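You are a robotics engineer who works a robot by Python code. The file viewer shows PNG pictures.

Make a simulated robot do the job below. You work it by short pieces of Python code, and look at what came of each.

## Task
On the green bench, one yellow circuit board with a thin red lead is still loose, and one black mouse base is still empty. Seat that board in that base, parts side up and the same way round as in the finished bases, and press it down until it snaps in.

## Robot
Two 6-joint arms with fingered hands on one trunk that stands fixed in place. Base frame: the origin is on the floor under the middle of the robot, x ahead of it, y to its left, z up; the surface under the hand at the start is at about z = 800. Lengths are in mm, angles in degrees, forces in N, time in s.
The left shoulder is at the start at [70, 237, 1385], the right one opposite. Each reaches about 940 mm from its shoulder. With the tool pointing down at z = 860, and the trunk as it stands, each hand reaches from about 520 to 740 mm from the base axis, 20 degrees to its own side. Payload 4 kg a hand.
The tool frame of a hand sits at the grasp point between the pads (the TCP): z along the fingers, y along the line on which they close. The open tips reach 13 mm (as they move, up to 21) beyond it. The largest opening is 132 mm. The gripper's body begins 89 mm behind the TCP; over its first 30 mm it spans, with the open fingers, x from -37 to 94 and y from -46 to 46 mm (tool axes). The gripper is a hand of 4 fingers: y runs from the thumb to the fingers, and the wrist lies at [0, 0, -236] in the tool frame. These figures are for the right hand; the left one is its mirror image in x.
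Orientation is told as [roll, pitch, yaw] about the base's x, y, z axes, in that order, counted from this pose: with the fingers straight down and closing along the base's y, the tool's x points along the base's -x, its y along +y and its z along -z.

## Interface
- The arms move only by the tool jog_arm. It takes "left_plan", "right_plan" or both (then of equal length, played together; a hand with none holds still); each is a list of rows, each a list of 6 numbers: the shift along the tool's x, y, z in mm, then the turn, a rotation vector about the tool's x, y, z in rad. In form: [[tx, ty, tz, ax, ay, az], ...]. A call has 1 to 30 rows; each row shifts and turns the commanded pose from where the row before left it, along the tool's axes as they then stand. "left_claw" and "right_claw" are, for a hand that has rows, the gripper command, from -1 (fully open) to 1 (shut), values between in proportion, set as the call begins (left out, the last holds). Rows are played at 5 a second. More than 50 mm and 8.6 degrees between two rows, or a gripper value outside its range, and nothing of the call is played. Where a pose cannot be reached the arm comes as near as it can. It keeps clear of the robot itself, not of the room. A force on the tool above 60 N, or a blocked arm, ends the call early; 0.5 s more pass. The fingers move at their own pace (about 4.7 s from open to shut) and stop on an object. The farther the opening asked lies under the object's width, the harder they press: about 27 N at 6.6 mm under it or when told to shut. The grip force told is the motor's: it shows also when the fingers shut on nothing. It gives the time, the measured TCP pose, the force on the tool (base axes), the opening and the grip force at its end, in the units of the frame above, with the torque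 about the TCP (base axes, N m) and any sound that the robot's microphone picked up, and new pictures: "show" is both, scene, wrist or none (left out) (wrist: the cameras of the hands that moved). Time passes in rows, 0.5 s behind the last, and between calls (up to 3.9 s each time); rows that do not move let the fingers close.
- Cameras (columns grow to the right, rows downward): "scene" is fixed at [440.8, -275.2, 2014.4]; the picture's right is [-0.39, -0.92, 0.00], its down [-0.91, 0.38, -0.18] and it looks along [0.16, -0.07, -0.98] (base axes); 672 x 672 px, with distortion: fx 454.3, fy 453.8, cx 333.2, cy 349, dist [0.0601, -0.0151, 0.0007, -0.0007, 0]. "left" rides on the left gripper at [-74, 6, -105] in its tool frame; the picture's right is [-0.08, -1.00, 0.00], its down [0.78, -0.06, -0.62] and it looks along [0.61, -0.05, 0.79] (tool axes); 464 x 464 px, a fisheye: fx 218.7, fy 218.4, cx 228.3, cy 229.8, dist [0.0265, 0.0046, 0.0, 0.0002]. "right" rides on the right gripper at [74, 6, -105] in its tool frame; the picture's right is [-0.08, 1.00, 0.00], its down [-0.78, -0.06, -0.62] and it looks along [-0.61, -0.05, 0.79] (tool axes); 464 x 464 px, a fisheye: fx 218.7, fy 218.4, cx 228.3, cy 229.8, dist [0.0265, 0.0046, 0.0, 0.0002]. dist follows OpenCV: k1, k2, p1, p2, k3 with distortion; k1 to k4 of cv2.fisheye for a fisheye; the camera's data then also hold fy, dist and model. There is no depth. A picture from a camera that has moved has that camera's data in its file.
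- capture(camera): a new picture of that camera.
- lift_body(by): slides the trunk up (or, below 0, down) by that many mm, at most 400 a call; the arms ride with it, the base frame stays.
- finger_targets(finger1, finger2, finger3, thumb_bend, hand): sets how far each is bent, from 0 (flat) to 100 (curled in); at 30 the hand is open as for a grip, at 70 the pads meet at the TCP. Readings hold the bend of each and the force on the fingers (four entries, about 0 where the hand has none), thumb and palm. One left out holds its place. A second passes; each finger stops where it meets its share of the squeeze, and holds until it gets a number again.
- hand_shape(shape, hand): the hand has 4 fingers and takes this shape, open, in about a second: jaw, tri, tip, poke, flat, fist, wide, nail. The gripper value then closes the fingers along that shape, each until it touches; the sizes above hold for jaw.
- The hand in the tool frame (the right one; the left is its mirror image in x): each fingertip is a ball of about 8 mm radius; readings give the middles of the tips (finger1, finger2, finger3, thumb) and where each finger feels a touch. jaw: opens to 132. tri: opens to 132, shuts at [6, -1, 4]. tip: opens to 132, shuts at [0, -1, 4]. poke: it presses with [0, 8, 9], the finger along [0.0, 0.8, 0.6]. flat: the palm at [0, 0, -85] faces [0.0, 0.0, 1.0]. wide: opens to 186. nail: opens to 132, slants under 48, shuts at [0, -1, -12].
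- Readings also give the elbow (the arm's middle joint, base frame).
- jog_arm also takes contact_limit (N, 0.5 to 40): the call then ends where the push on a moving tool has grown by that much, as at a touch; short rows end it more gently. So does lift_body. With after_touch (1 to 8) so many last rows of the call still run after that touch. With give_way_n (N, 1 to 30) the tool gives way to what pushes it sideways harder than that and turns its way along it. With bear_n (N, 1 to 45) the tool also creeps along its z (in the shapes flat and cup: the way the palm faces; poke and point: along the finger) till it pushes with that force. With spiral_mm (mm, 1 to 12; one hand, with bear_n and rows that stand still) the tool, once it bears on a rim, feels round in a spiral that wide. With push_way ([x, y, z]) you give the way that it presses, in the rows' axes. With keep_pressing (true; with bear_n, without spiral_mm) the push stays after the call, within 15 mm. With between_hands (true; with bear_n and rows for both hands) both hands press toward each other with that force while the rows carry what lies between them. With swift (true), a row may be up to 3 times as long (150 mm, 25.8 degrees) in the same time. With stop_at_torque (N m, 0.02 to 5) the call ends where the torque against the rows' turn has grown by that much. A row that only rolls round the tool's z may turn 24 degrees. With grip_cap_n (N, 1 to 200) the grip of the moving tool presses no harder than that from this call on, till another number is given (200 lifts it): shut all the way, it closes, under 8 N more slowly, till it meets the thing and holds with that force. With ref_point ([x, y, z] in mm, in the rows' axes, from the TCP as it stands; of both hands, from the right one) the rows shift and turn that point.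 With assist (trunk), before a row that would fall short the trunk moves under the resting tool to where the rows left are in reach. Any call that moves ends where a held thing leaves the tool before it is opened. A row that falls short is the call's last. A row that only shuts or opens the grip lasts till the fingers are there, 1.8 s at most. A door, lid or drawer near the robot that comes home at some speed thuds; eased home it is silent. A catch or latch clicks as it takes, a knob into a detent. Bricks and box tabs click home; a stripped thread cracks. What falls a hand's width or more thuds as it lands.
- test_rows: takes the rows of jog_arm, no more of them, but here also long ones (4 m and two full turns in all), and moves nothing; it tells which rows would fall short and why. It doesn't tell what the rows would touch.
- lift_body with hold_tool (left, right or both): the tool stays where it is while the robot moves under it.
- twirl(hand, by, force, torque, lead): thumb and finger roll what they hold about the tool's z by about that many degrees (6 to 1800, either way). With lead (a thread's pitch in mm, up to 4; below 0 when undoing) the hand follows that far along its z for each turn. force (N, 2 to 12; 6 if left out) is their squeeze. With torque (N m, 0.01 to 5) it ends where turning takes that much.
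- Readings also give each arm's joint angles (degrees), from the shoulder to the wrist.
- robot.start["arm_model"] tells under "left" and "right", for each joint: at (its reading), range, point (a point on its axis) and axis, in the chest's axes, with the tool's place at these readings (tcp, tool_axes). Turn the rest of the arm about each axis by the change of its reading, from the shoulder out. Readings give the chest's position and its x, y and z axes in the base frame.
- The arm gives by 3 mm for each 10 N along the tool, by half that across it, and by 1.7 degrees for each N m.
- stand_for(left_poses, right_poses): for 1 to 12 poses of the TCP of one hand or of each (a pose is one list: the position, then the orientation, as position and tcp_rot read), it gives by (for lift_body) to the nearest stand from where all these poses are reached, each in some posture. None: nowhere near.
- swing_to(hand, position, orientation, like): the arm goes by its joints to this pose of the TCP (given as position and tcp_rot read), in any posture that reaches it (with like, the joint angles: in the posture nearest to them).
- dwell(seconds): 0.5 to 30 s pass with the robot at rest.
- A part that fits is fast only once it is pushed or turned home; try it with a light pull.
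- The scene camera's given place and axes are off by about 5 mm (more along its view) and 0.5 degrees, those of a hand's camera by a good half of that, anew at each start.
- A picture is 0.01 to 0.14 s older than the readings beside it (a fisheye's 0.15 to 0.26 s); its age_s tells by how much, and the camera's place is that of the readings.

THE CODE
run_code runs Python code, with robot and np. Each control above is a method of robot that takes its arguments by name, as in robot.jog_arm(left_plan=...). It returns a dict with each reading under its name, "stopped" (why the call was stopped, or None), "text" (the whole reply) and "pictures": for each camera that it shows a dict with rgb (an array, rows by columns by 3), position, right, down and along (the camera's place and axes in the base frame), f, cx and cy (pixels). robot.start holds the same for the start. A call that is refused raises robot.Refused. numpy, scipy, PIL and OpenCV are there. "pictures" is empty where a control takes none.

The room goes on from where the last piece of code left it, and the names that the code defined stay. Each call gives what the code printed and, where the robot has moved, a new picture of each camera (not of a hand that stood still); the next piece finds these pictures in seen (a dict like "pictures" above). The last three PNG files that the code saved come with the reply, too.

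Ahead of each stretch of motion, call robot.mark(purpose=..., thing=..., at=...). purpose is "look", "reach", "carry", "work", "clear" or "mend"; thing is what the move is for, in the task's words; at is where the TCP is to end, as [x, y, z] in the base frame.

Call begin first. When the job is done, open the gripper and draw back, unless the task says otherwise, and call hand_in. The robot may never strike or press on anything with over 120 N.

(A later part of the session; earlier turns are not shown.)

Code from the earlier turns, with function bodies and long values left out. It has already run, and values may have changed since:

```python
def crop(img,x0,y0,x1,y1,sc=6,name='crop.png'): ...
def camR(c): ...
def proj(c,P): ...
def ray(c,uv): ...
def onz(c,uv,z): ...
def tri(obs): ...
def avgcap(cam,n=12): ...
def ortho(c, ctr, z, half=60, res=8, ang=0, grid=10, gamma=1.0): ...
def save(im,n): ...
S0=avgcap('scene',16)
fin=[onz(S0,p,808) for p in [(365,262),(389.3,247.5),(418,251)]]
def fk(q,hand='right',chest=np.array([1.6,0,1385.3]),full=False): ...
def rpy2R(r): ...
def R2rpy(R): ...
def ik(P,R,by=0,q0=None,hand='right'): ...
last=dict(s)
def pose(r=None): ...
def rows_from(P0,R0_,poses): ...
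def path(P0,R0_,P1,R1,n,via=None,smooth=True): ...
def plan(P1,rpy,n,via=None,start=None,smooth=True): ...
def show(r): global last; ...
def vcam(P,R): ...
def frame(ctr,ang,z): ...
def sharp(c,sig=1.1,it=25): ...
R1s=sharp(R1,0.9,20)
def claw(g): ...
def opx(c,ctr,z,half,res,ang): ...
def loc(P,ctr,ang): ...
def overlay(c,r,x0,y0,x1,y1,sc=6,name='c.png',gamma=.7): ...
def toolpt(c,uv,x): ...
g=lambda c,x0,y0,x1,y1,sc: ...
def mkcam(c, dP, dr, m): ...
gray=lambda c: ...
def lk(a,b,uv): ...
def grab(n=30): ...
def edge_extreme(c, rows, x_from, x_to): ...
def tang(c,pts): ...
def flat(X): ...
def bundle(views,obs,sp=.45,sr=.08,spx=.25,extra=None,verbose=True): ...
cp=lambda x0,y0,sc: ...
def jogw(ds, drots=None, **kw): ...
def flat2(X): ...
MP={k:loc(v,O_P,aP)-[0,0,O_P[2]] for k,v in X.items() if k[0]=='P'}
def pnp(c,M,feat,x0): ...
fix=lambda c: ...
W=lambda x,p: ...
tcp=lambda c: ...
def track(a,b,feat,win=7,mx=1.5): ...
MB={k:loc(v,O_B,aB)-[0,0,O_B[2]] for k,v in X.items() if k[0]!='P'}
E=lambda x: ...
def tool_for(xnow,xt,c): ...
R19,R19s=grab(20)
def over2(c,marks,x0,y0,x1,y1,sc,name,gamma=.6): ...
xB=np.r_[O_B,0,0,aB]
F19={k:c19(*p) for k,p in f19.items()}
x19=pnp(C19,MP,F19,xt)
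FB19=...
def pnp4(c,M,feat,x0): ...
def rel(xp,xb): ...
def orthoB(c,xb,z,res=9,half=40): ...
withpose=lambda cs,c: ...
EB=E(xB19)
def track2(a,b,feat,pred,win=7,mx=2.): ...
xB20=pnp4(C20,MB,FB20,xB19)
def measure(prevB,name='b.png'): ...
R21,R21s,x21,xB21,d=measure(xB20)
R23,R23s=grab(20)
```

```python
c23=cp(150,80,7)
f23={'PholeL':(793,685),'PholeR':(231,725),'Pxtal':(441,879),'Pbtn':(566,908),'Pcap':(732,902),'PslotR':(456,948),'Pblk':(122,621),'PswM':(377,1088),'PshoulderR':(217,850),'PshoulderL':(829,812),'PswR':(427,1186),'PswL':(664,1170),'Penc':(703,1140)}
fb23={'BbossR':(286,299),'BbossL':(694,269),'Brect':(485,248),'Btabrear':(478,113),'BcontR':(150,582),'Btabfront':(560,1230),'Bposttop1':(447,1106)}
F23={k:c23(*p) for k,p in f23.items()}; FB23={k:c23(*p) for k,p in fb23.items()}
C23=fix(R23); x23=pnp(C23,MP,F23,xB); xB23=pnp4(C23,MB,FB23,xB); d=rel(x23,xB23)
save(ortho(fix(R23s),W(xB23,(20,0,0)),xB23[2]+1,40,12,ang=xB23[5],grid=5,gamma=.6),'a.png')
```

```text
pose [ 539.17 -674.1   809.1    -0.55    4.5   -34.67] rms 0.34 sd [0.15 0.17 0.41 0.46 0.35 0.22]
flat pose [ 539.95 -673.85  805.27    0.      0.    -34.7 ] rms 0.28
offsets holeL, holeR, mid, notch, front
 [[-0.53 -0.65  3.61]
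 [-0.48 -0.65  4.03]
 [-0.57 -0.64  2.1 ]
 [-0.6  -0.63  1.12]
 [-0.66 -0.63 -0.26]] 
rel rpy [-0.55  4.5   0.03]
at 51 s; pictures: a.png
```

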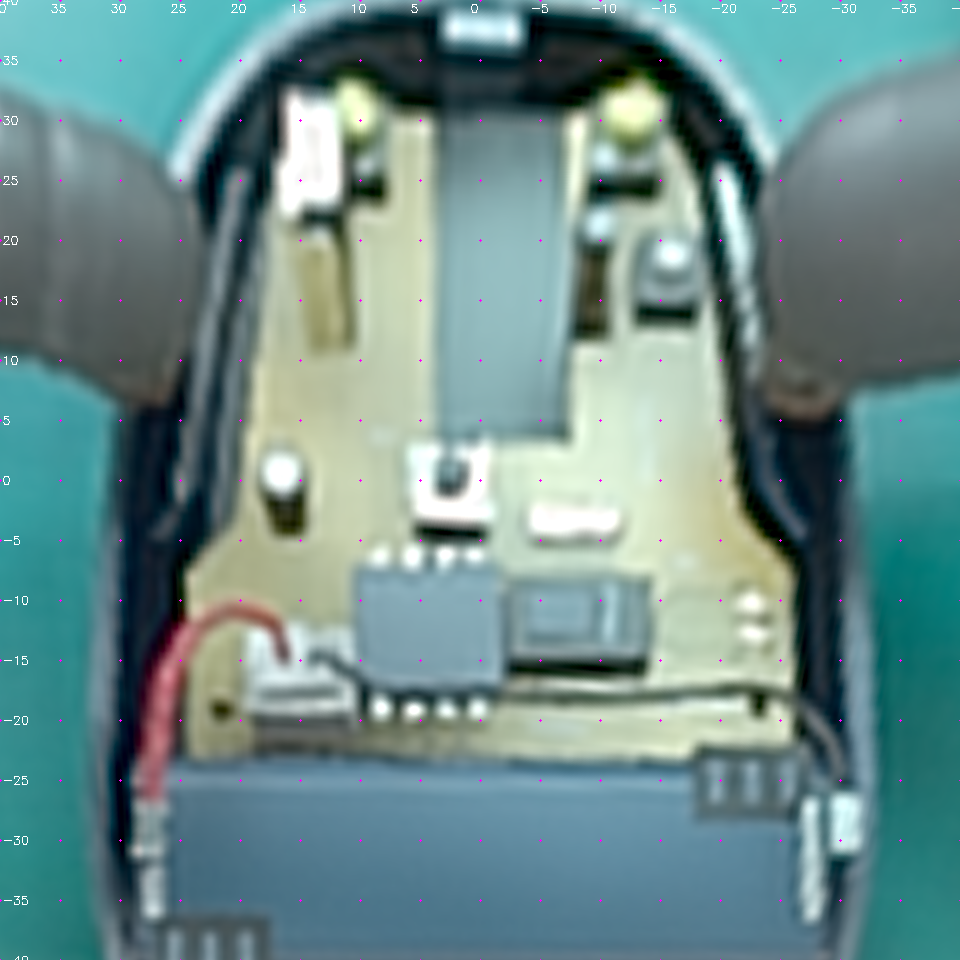

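```python
xBn=np.r_[539.95,-673.7,805.6,0,0,-34.9]; EB=E(xBn)
Ppress=W(xB23,(9.5,3.0,0)); P0=tcp(R23); print(P0,Ppress)
T=np.r_[Ppress[:2],P0[2]+7.5]
robot.mark(purpose='reach',thing='yellow circuit board in the mouse base',at=[float(v) for v in T])
dv=T-P0
fr=np.array([0.05,0.3,0.6,0.85,0.97,1,1,1]); fz=np.array([.5,.9,1.1,1.1,1.05,1,1,1])
pts=np.c_[fr*dv[0],fr*dv[1],fz*dv[2]]; ds=np.diff(np.vstack([[0,0,0],pts]),axis=0)
jogw(ds,[EB@np.array([.1,-.25,0])]*5+[np.zeros(3)]*3,right_claw=1,grip_cap_n=10)
R24,R24s=grab(20)
overlay(R24s,last,150,80,310,280,7,'b.png',.6)
```

```text
[ 562.03 -687.07  809.44] [ 549.47 -676.79  805.27]
time: 53.3
right_position: [547.6, -677.0, 816.9]
right_tcp_rot: [1.8, 0.4, -33.7]
right_wrist_force: [0.1, 0.9, -0.8]
right_mean force: [-0.02, 0.02, 0.42]
right_wrist_torque: [-0.05, 0.01, 0.03]
right_finger_gap: 0.0
right_gripper_force: 2.0
right_shape: nail
right_bend: [3.0, 76.0, 1.0, 87.0]
right_finger forces: [0.0, 0.0, 0.1, 0.1, 0.1, 0.0]
right_fingertips: [[22.4, 99.2, -9.6], [-1.6, 4.7, -10.9], [-23.2, 101.6, -11.3], [0.0, -10.9, -11.3]]
right_joint angles: [43.4, 47.8, 0.0, 49.3, 35.3, -101.9, -85.6]
right_elbow: [259.7, -503.1, 1011.4]
right joints allow a turn about the tool's z of: [250.0, -80.0]
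trunk travel left (down, up): [-647.0, 293.0]
chest position: [-0.3, 0.3, 1165.2]
chest axes: [[1.0, -0.0001, -0.0004], [0.0001, 1.0, 0.0001], [0.0004, -0.0001, 1.0]]
cam [ 489.3 -635.7  925. ] [  72.17    5.39 -107.48]
at 53 s; pictures: scene, right, b.png
```

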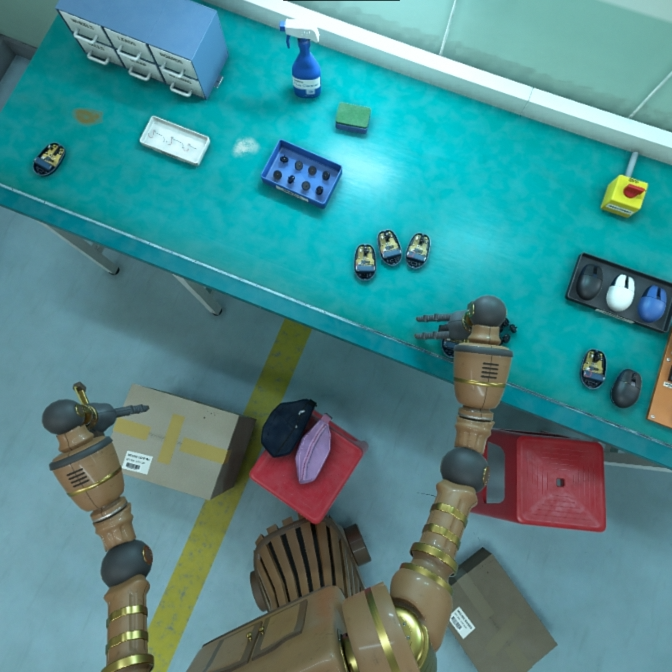

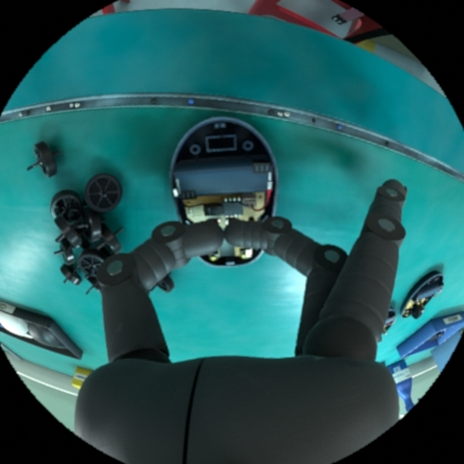

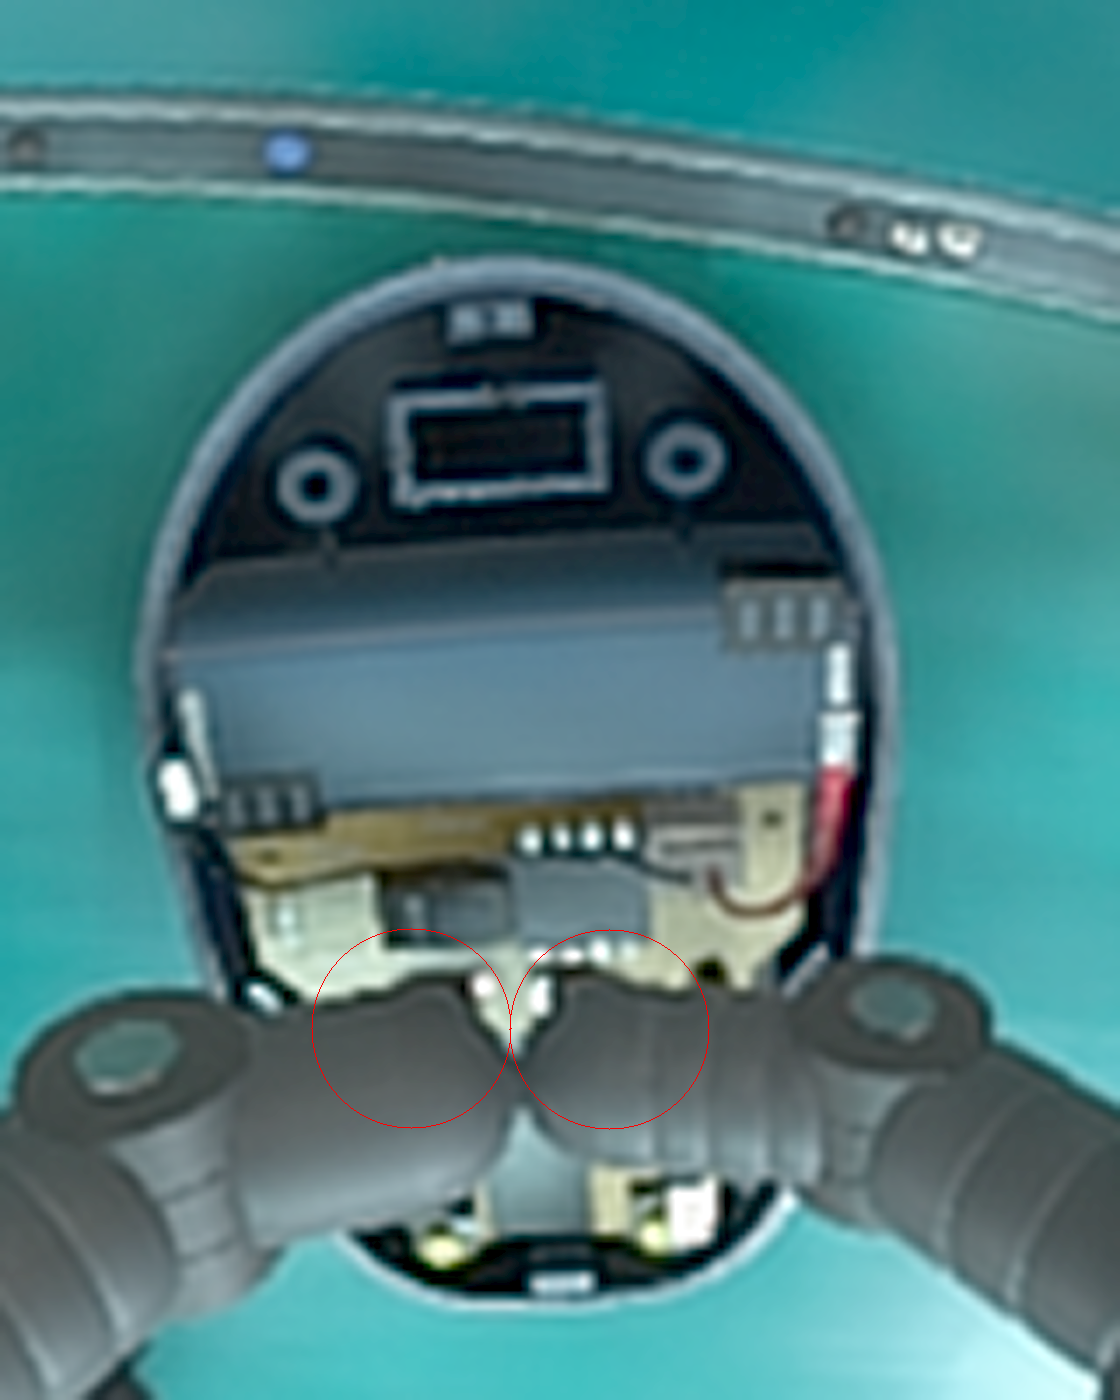

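```python
robot.mark(purpose='work',thing='yellow circuit board in the mouse base',at=[549.3,-676.5,806])
jogw([EB@v for v in ([0,.6,-1.5],[0,.4,-1.5],[0,0,-1.2],[0,0,-1],[0,0,-1],[0,0,-1])],contact_limit=2)
r=robot.jog_arm(right_plan=[[0]*6]*4,bear_n=8); show(r)
R25,R25s=grab(20)
over2(R25s,[],150,100,310,290,7,'b.png')
```

```text
time: 54.8
right_position: [548.8, -677.6, 810.7]
right_tcp_rot: [1.9, 0.4, -33.6]
right_wrist_force: [-0.1, 0.8, 0.1]
right_wrist_torque: [0.01, 0.02, 0.0]
right_finger_gap: 0.0
right_gripper_force: 2.8
right_shape: nail
right_bend: [13.0, 76.0, 13.0, 89.0]
right_finger forces: [0.0, 0.0, 0.0, 0.0, 0.0, 0.0]
right_fingertips: [[22.8, 91.3, -4.2], [0.5, 3.7, -11.2], [-22.4, 90.8, -3.0], [0.6, -9.6, -13.6]]
right_joint angles: [43.4, 47.3, 0.0, 48.5, 34.9, -101.0, -85.8]
right_elbow: [256.8, -501.3, 1010.5]
right joints allow a turn about the tool's z of: [250.0, -80.0]
trunk travel left (down, up): [-647.0, 293.0]
chest position: [-0.4, 0.2, 1165.2]
chest axes: [[1.0, -0.0003, -0.0003], [0.0003, 1.0, 0.0001], [0.0003, -0.0001, 1.0]]
time: 56.1
right_position: [550.7, -676.9, 805.4]
right_tcp_rot: [1.8, 0.2, -33.5]
right_wrist_force: [-1.0, 0.0, 6.2]
right_mean force: [-0.31, 0.54, 3.78]
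right_wrist_torque: [0.03, -0.04, 0.01]
right_finger_gap: 0.0
right_gripper_force: 10.0
right_shape: nail
right_bend: [19.0, 77.0, 19.0, 91.0]
right_finger forces: [0.3, 0.0, 0.5, 0.0, 0.0, 0.0]
right_fingertips: [[23.2, 85.2, -0.3], [0.3, 4.7, -12.2], [-23.5, 85.0, -0.4], [0.3, -9.3, -13.8]]
right_touch: [[22.8, 85.1, 7.4], -, [-23.1, 85.0, 7.5], -]
right_joint angles: [43.1, 47.0, 0.0, 47.8, 34.7, -100.0, -86.0]
right_elbow: [259.5, -501.1, 1007.3]
right joints allow a turn about the tool's z of: [250.0, -80.0]
trunk travel left (down, up): [-647.0, 293.0]
chest position: [-0.8, 0.2, 1164.4]
chest axes: [[1.0, 0.0003, 0.0003], [-0.0003, 1.0, -0.0007], [-0.0003, 0.0007, 1.0]]
heard: snap
cam [ 490.3 -634.   910.6] [  74.41    5.73 -104.81]
at 56 s; pictures: scene, right, b.png
```

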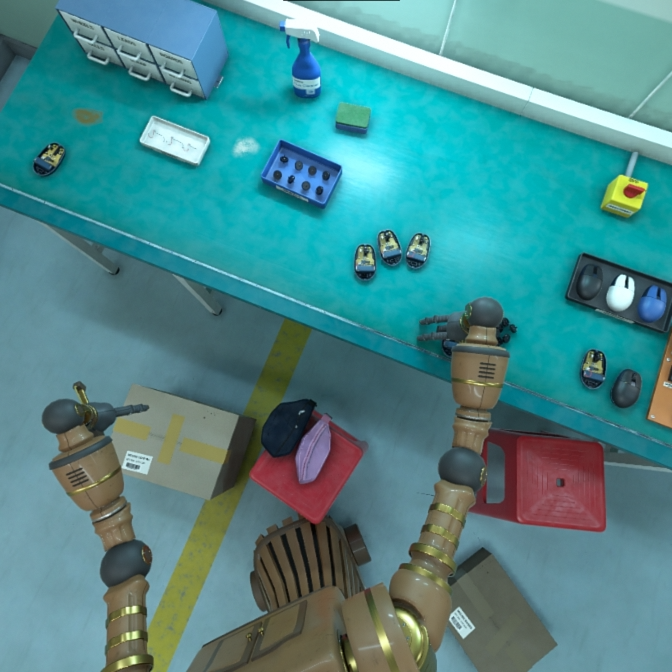

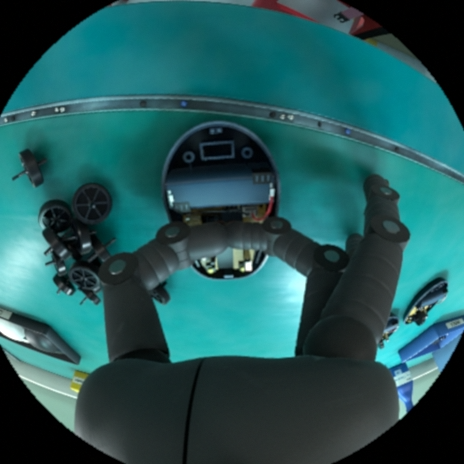

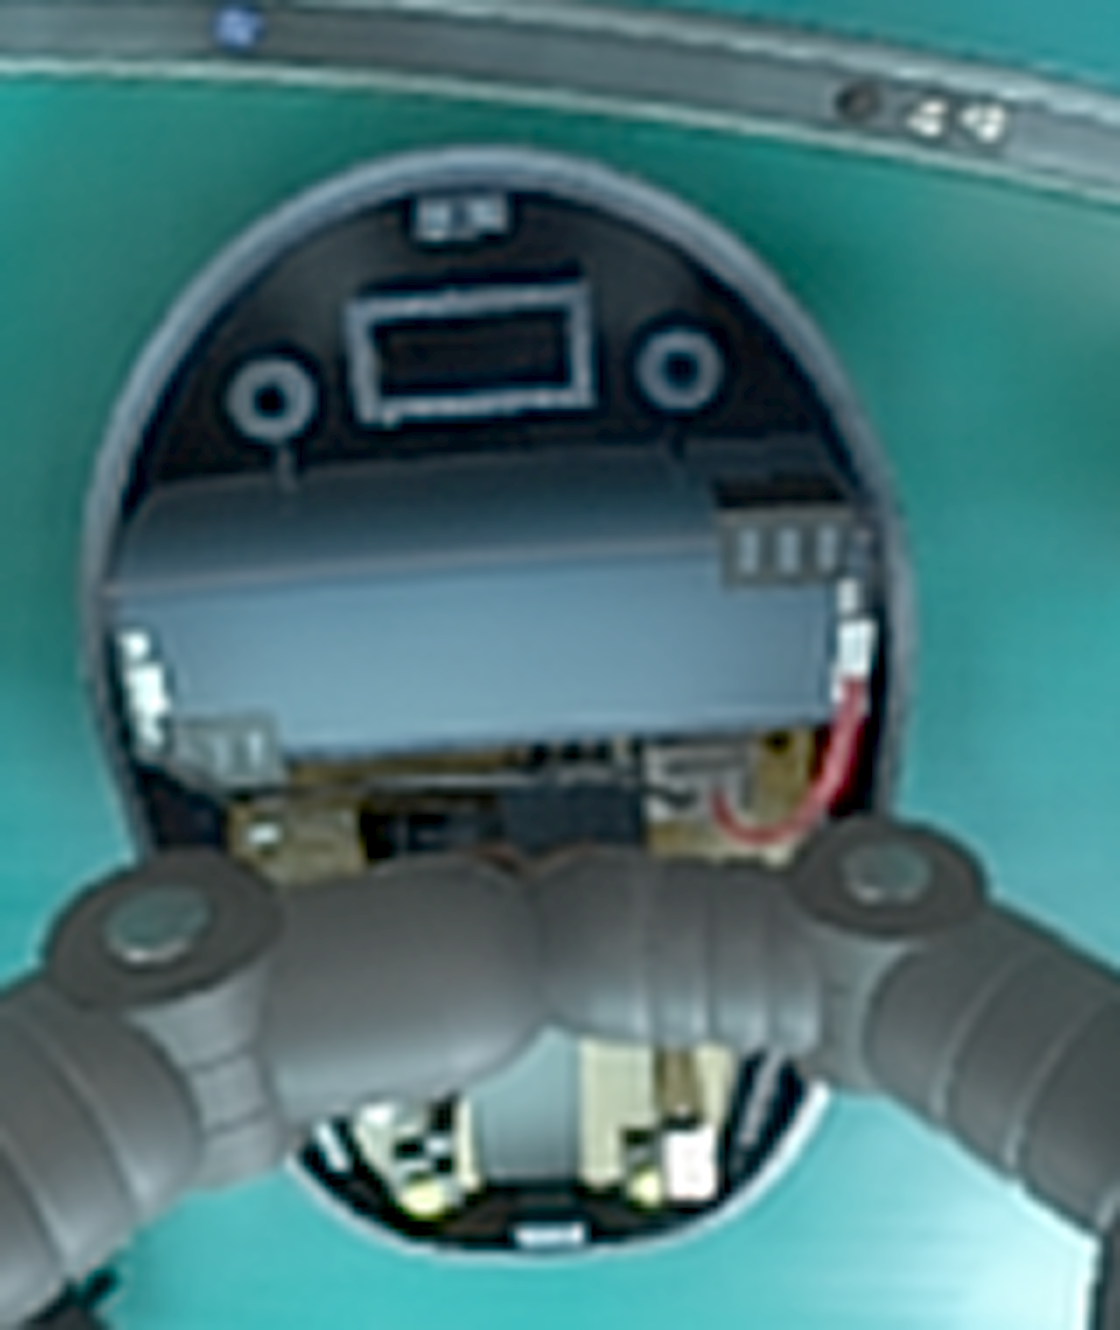

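```python
c25=cp(150,100,7)
f25={'PholeL':(778,742),'Pblk':(147,693),'Pred':(855,650),'PswR':(424,1198),'PswL':(651,1188),'Penc':(691,1164)}
fb25={'BbossR':(271,400),'BbossL':(680,369),'Brect':(471,354),'Btabrear':(461,218),'BcontR':(143,688),'Btabfront':(550,1235)}
C25=fix(R25); x25=pnp(C25,MP,{k:c25(*p) for k,p in f25.items()},xB); xB25=pnp4(C25,MB,{k:c25(*p) for k,p in fb25.items()},xB); d=rel(x25,xB25)
over2(R25s,[(proj(C25,W(xB25,list(MP.values()))),(255,0,255))],150,100,310,290,7,'b.png')
```

```text
pose [ 540.46 -674.19  805.47   -0.42    0.14  -35.52] rms 0.4 sd [0.21 0.16 0.34 0.46 0.29 0.18]
flat pose [ 540.26 -674.34  805.96    0.      0.    -34.86] rms 0.24
offsets holeL, holeR, mid, notch, front
 [[ 0.33  0.23 -0.66]
 [-0.17  0.23 -0.34]
 [ 0.08 -0.02 -0.55]
 [-0.02 -0.18 -0.52]
 [ 0.08 -0.37 -0.62]] 
rel rpy [-0.42  0.14 -0.66]
at 56 s; pictures: b.png
```

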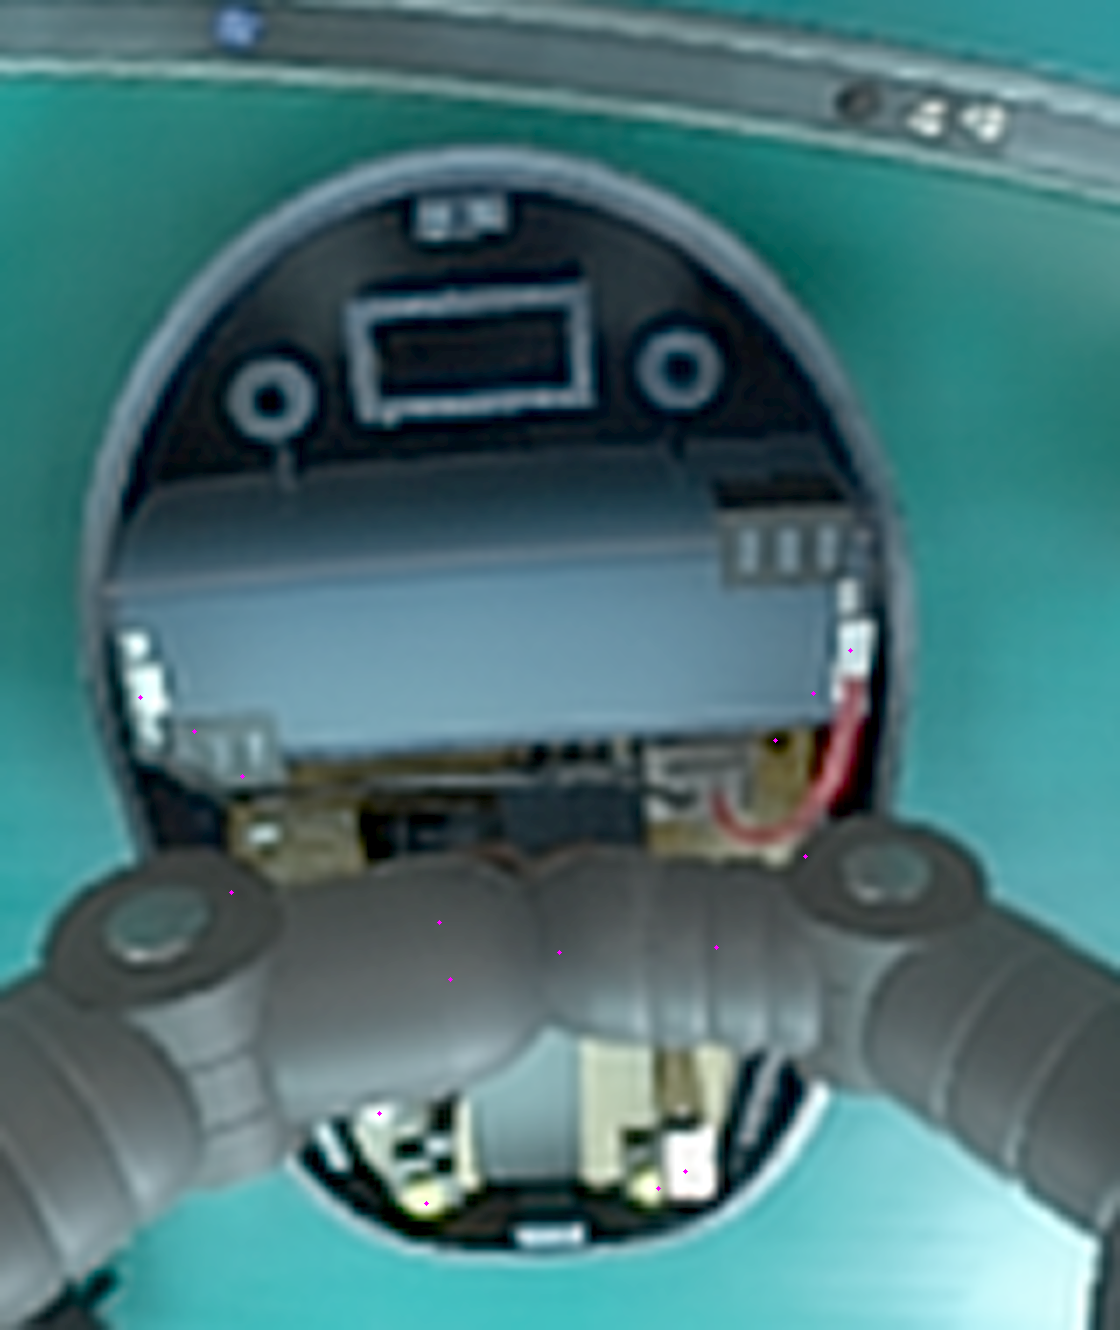

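```python
r=robot.jog_arm(right_plan=[[0]*6]*3,bear_n=14); show(r)
robot.mark(purpose='clear',thing='yellow circuit board in the mouse base',at=[550,-677,835])
jogw([[0,0,4],[0,0,8],[0,0,4]])
jogw([[0,0,5],[0,0,5],[0,0,3],[0,0,1]],right_claw=-1,grip_cap_n=200)
R26,R26s=grab(20)
over2(R26s,[],160,90,300,260,8,'b.png')
```

```text
time: 57.0
right_position: [551.7, -676.5, 805.0]
right_tcp_rot: [2.2, -0.4, -33.6]
right_wrist_force: [1.4, -0.8, 14.1]
right_mean force: [1.46, -0.56, 11.69]
right_wrist_torque: [0.23, -0.09, 0.05]
right_finger_gap: 0.0
right_gripper_force: 10.2
right_shape: nail
right_bend: [23.0, 77.0, 23.0, 91.0]
right_finger forces: [1.6, 0.0, 1.5, 0.0, 0.0, 0.1]
right_fingertips: [[23.0, 82.3, 1.1], [0.3, 4.7, -12.2], [-22.7, 82.2, 1.7], [0.3, -9.3, -13.8]]
right_touch: [[23.3, 81.6, 8.3], -, [-23.2, 80.9, 8.2], -]
right_joint angles: [42.7, 47.2, 0.0, 48.1, 35.5, -99.6, -85.9]
right_elbow: [260.3, -500.7, 1006.6]
right joints allow a turn about the tool's z of: [250.0, -80.0]
trunk travel left (down, up): [-647.0, 293.0]
chest position: [-0.9, 1.4, 1164.4]
chest axes: [[1.0, 0.0003, 0.0008], [-0.0003, 1.0, -0.0013], [-0.0008, 0.0013, 1.0]]
time: 58.1
right_position: [550.2, -675.6, 812.6]
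right_tcp_rot: [1.9, 0.2, -33.5]
right_wrist_force: [0.2, 1.0, 0.7]
right_wrist_torque: [-0.03, 0.04, -0.03]
right_finger_gap: 0.0
right_gripper_force: 9.9
right_shape: nail
right_bend: [27.0, 76.0, 26.0, 90.0]
right_finger forces: [0.0, 0.0, 0.1, 0.0, 0.0, 0.0]
right_fingertips: [[22.8, 78.2, 4.3], [-0.1, 4.0, -11.1], [-22.5, 78.2, 2.7], [-0.2, -9.1, -12.8]]
right_joint angles: [42.9, 47.6, 0.0, 49.4, 35.4, -101.3, -85.4]
right_elbow: [255.4, -501.2, 1008.2]
right joints allow a turn about the tool's z of: [250.0, -80.0]
trunk travel left (down, up): [-647.0, 293.0]
chest position: [1.0, -0.9, 1164.2]
chest axes: [[1.0, 0.0007, -0.0006], [-0.0007, 1.0, 0.0], [0.0006, 0.0, 1.0]]
time: 59.4
right_position: [549.3, -676.3, 830.2]
right_tcp_rot: [1.9, 0.2, -33.5]
right_wrist_force: [0.5, 1.1, 0.4]
right_wrist_torque: [-0.01, -0.04, -0.02]
right_finger_gap: 130.8
right_gripper_force: 0.2
right_shape: nail
right_bend: [4.0, 30.0, 0.0, 30.0]
right_finger forces: [0.0, 0.0, 0.0, 0.1, 0.7, 0.0]
right_fingertips: [[23.2, 99.1, -9.2], [-0.1, 74.1, 4.5], [-23.3, 101.7, -13.1], [-0.2, -75.1, 3.9]]
right_touch: [-, -, -, [-6.4, -83.7, 10.5]]
right_joint angles: [43.6, 48.2, 0.0, 50.6, 35.5, -103.1, -85.0]
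right_elbow: [255.9, -505.1, 1013.4]
right joints allow a turn about the tool's z of: [250.0, -80.0]
trunk travel left (down, up): [-647.0, 293.0]
chest position: [0.6, -1.3, 1164.2]
chest axes: [[1.0, -0.0001, -0.0003], [0.0001, 1.0, 0.0004], [0.0003, -0.0004, 1.0]]
cam [ 489.5 -634.6  934.8] [  73.25    5.23 -104.23]
at 59 s; pictures: scene, right, b.png
```

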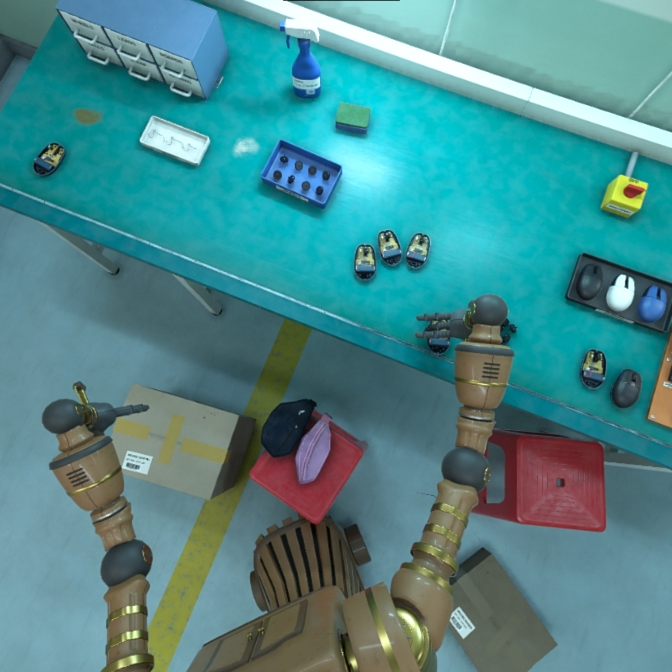

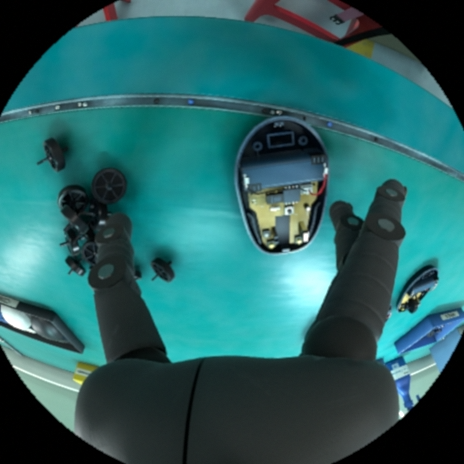

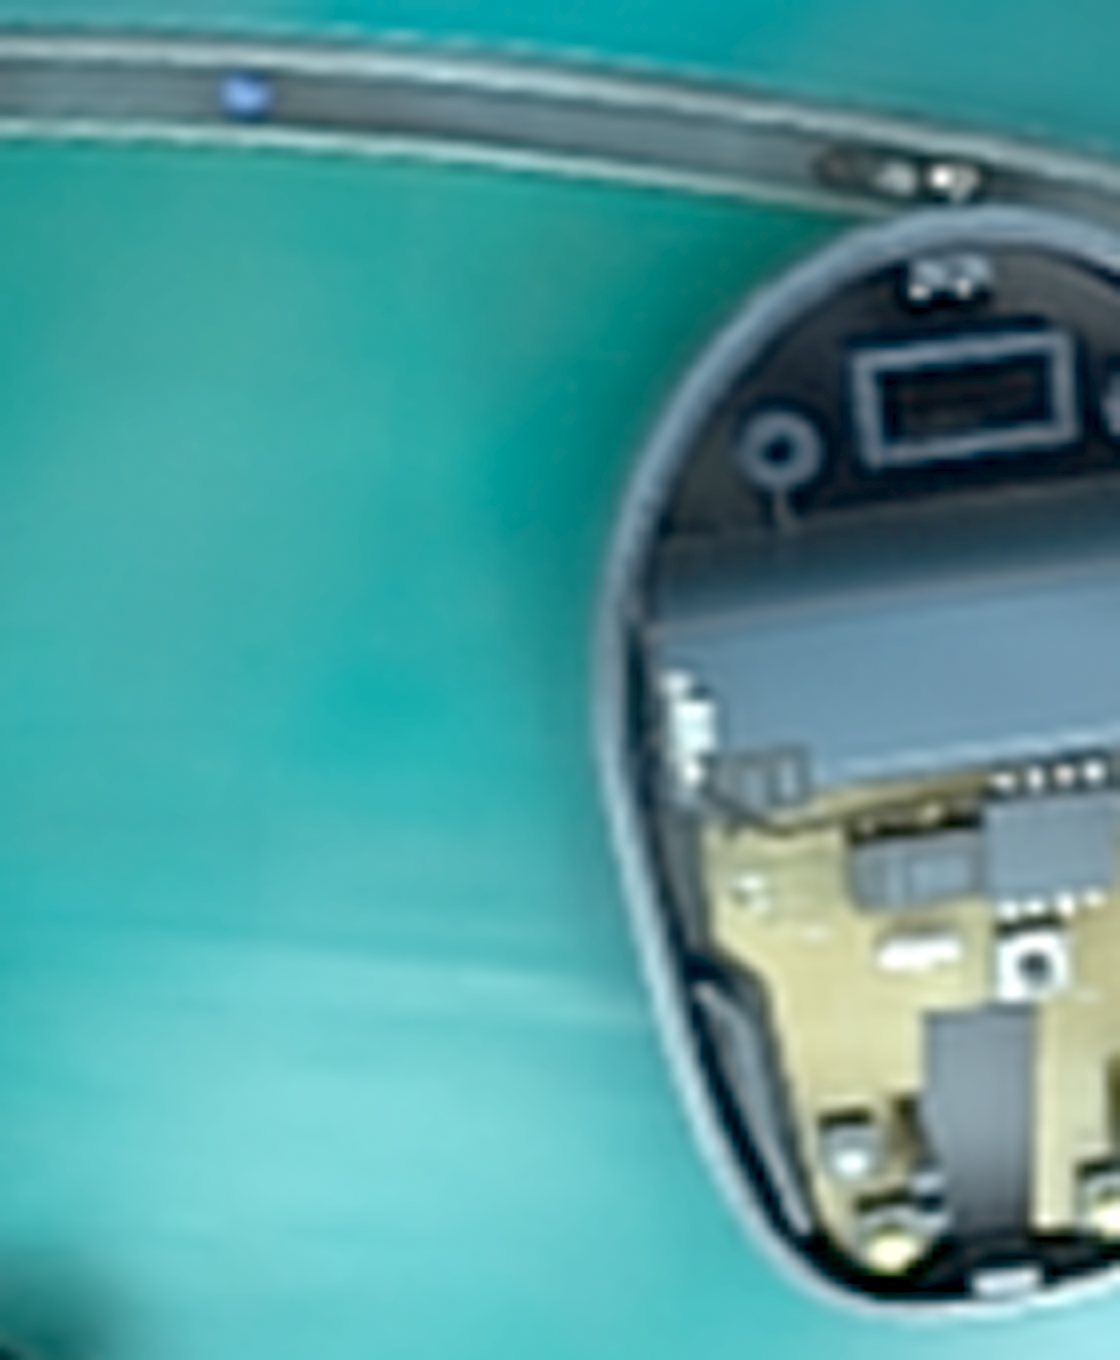

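```python
over2(R26s,[],225,105,340,265,8,'b.png')
save(np.hstack([ortho(fix(c),(510,-765),808,90,3.5,gamma=.55) for c in (R24s,R26s)]),'a.png')
S1=avgcap('scene',8)
save(np.hstack([ortho(c,(540,-690),805,130,2.5,gamma=.7,grid=20) for c in (S0,S1)]),'c.png')
P,R=pose(); print(P+R@np.array([-6.4,-83.7,10.5]))
```

```text
[ 508.62 -749.27  816.91]
at 59 s; pictures: b.png, a.png, c.png
```

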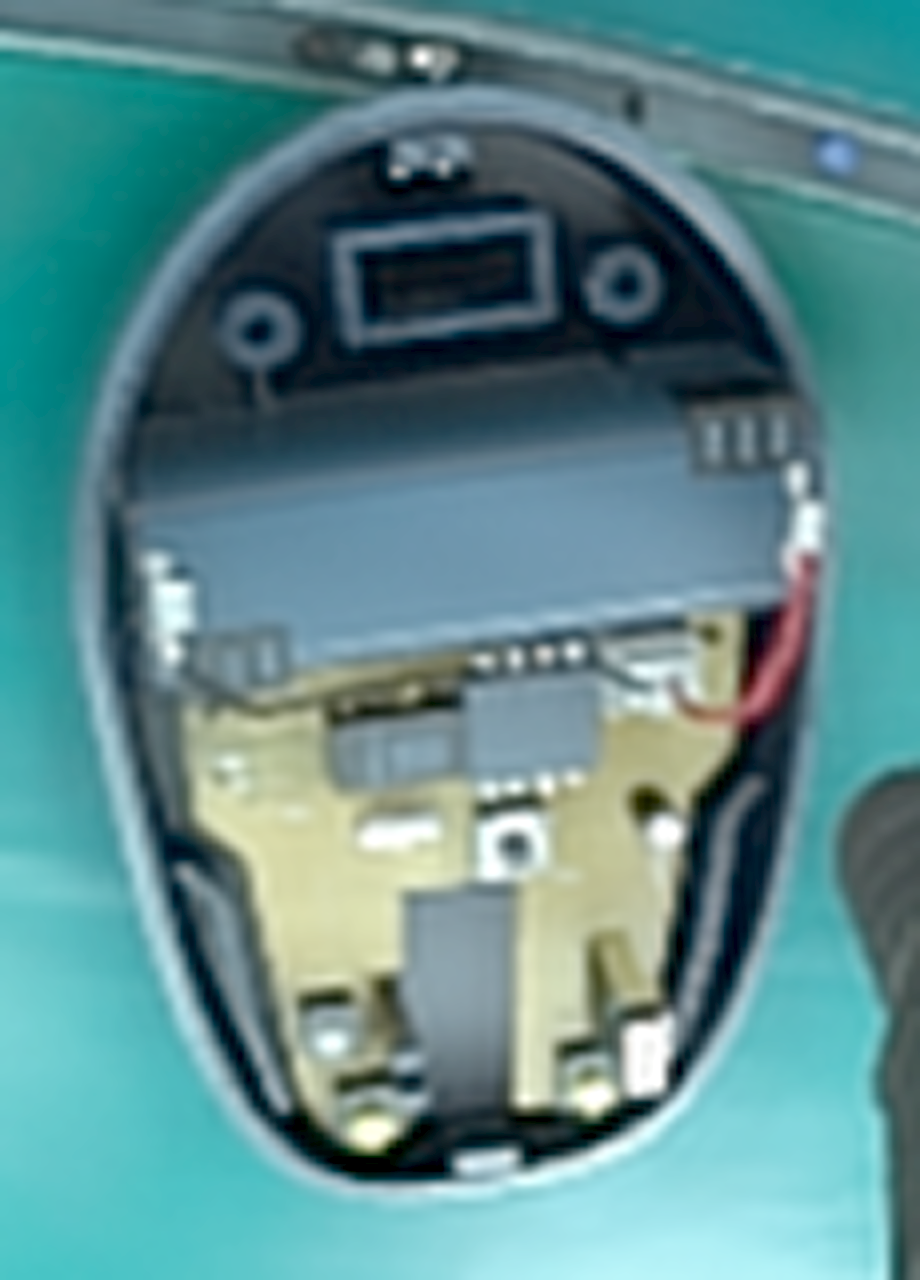

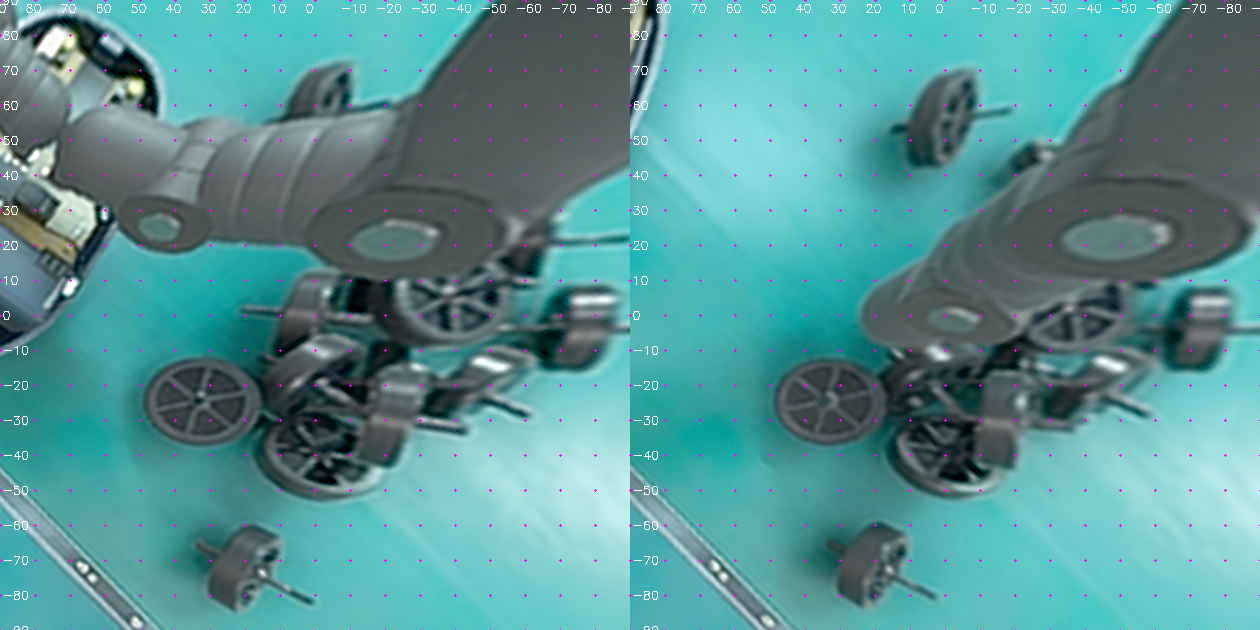

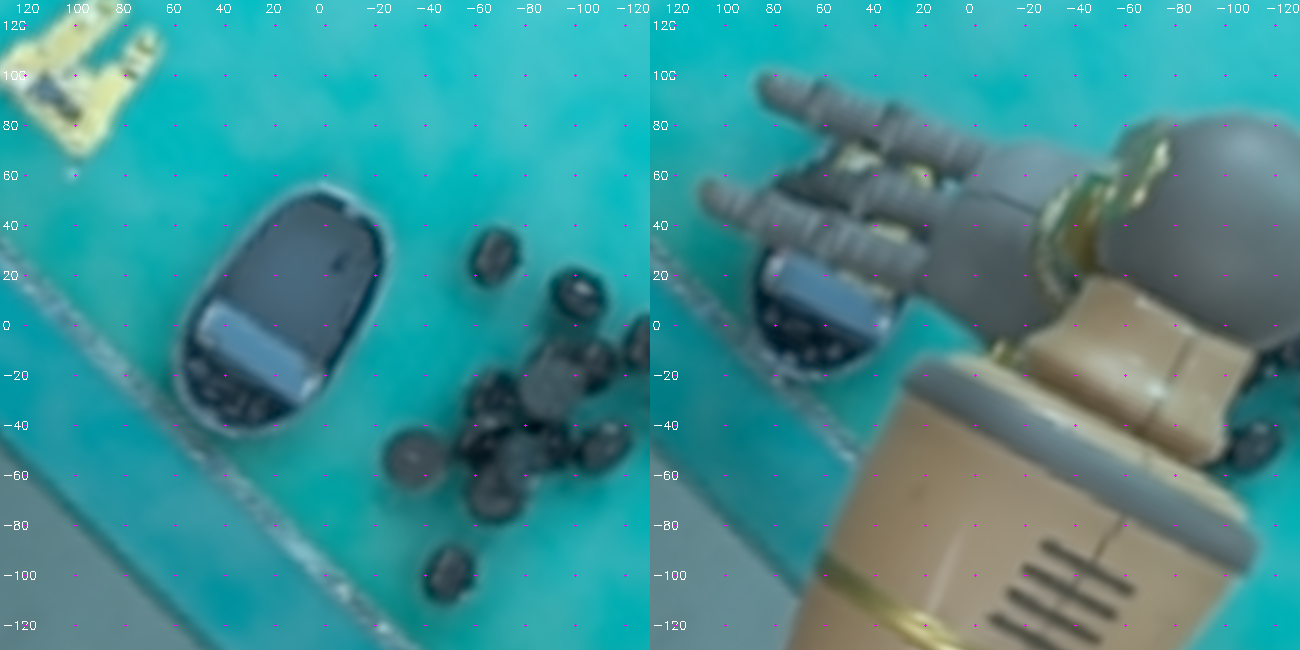

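```python
c26=cp(225,105,8)
f26={'PholeL':(711,635),'Pblk':(175,606),'Pred':(808,526),'PswR':(371,1127),'PswL':(592,1095),'Penc':(645,1052),'Pxtal':(398,831),'Pbtn':(515,846),'Pcap':(664,831),'PswM':(331,1039),'PslotR':(405,893)}
fb26={'BbossR':(260,331),'BbossL':(624,285),'Brect':(445,278),'Btabrear':(429,160),'BcontR':(165,608),'Btabfront':(486,1162),'Bposttop1':(408,1064)}
C26=fix(R26); x0=xB+[25,30,0,0,0,5]
x26=pnp(C26,MP,{k:c26(*p) for k,p in f26.items()},x0); xB26=pnp4(C26,MB,{k:c26(*p) for k,p in fb26.items()},x0); d=rel(x26,xB26)
pp=np.array([(-48,0,0),(4,0,0),(57,0,0)]); print(np.linalg.norm(W(xB26,pp)-W(xB,pp),axis=1),xB26[5]-xB[5])
P0=pose()[0]
rows=plan([470,-625,895],[0,0,-33.5],10,via=[P0+[0,0,35],P0+[0,0,65]])
print(robot.test_rows(right_plan=rows)['text'])
print(ik(np.array([470,-625,895]),rpy2R([0,0,-33.5]),-220),ik(np.array([490,-635,910]),rpy2R([0,-10,-33.5]),-220))
```

```text
pose [ 564.76 -641.9   804.92    0.07    0.27  -28.85] rms 0.31 sd [0.36 0.1  0.52 0.5  0.35 0.18]
flat pose [ 564.59 -642.49  805.56    0.      0.    -28.07] rms 0.27
offsets holeL, holeR, mid, notch, front
 [[ 0.17  0.59 -0.61]
 [-0.42  0.6  -0.67]
 [-0.13  0.3  -0.74]
 [-0.25  0.11 -0.82]
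 [-0.13 -0.11 -0.88]] 
rel rpy [ 0.07  0.27 -0.78]
[33.47 39.97 46.61] 7.232683072564857
every row is in reach
right fingertips at the last pose, as now bent (base frame): [[507.0, -530.0, 900.0], [513.0, -563.0, 887.0], [548.0, -552.0, 905.0], [430.0, -687.0, 887.0]]
(array([  17.88,   68.23,    0.  ,   85.18,   66.87, -106.05,  -61.16]), np.float64(4.457707126784907e-12)) (array([ 11.1 ,  75.59,   0.  ,  90.29,  70.1 , -92.83, -56.9 ]), np.float64(3.715280094817058e-13))
at 59 s; pictures: scene
```

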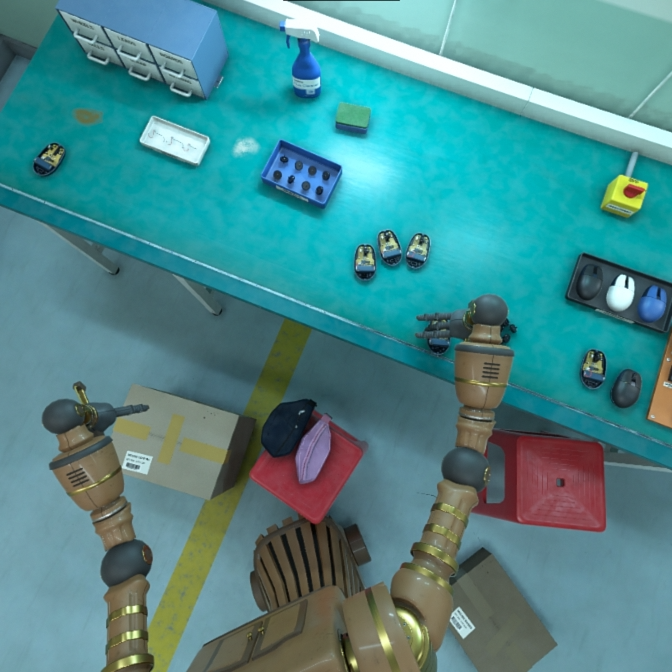

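```python
robot.mark(purpose='clear',thing='yellow circuit board in the mouse base',at=[450,-635,900])
rows=plan([450,-635,900],[0,0,-33.5],11,via=[P0+[0.5,0.8,40],P0+[0.5,0.8,70]])
t=robot.test_rows(right_plan=rows)['text']; print(t)
if t.startswith('every'):
    r=robot.jog_arm(right_plan=rows); show(r)
R27,R27s=grab(20); S2=avgcap('scene',12)
save(np.hstack([ortho(c,(540,-710),805,140,2.5,gamma=.7,grid=20) for c in (S0,S2)]),'c.png')
save(np.hstack([ortho(fix(c),(510,-765),808,90,3.5,gamma=.55) for c in (R1s,R27s)]),'a.png')
save(np.hstack([ortho(S2,W(xB26,(4,0,0)),808,60,5,ang=-28,gamma=.7),ortho(S2,fin[0],808,60,5,ang=-23,gamma=.7),ortho(fix(R27s),W(xB26,(4,0,0)),806,60,5,ang=-28,gamma=.7)]),'b.png')
```

```text
every row is in reach
right fingertips at the last pose, as now bent (base frame): [[487.0, -540.0, 905.0], [492.0, -573.0, 892.0], [528.0, -561.0, 910.0], [410.0, -697.0, 893.0]]
time: 62.2
right_position: [452.8, -634.2, 895.2]
right_tcp_rot: [0.0, -0.3, -33.7]
right_wrist_force: [0.0, 0.6, 0.1]
right_wrist_torque: [0.04, 0.01, 0.02]
right_finger_gap: 130.9
right_gripper_force: 0.0
right_shape: nail
right_bend: [1.0, 30.0, 0.0, 28.0]
right_finger forces: [0.1, 0.0, 0.1, 0.0, 0.0, 0.0]
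right_fingertips: [[22.9, 102.4, -12.2], [-0.1, 74.1, 4.5], [-23.3, 101.7, -13.1], [0.0, -75.6, 3.8]]
right_joint angles: [9.7, 76.4, 0.0, 86.9, 75.8, -98.7, -59.4]
right_elbow: [116.8, -582.1, 1086.1]
right joints allow a turn about the tool's z of: [230.0, -110.0]
trunk travel left (down, up): [-647.0, 293.0]
chest position: [0.3, -0.5, 1164.5]
chest axes: [[1.0, 0.0003, -0.0003], [-0.0003, 1.0, 0.0001], [0.0003, -0.0001, 1.0]]
cam [ 393.7 -588.8 1000.7] [  73.81    4.98 -105.89]
at 62 s; pictures: scene, right, c.png, a.png, b.png
```

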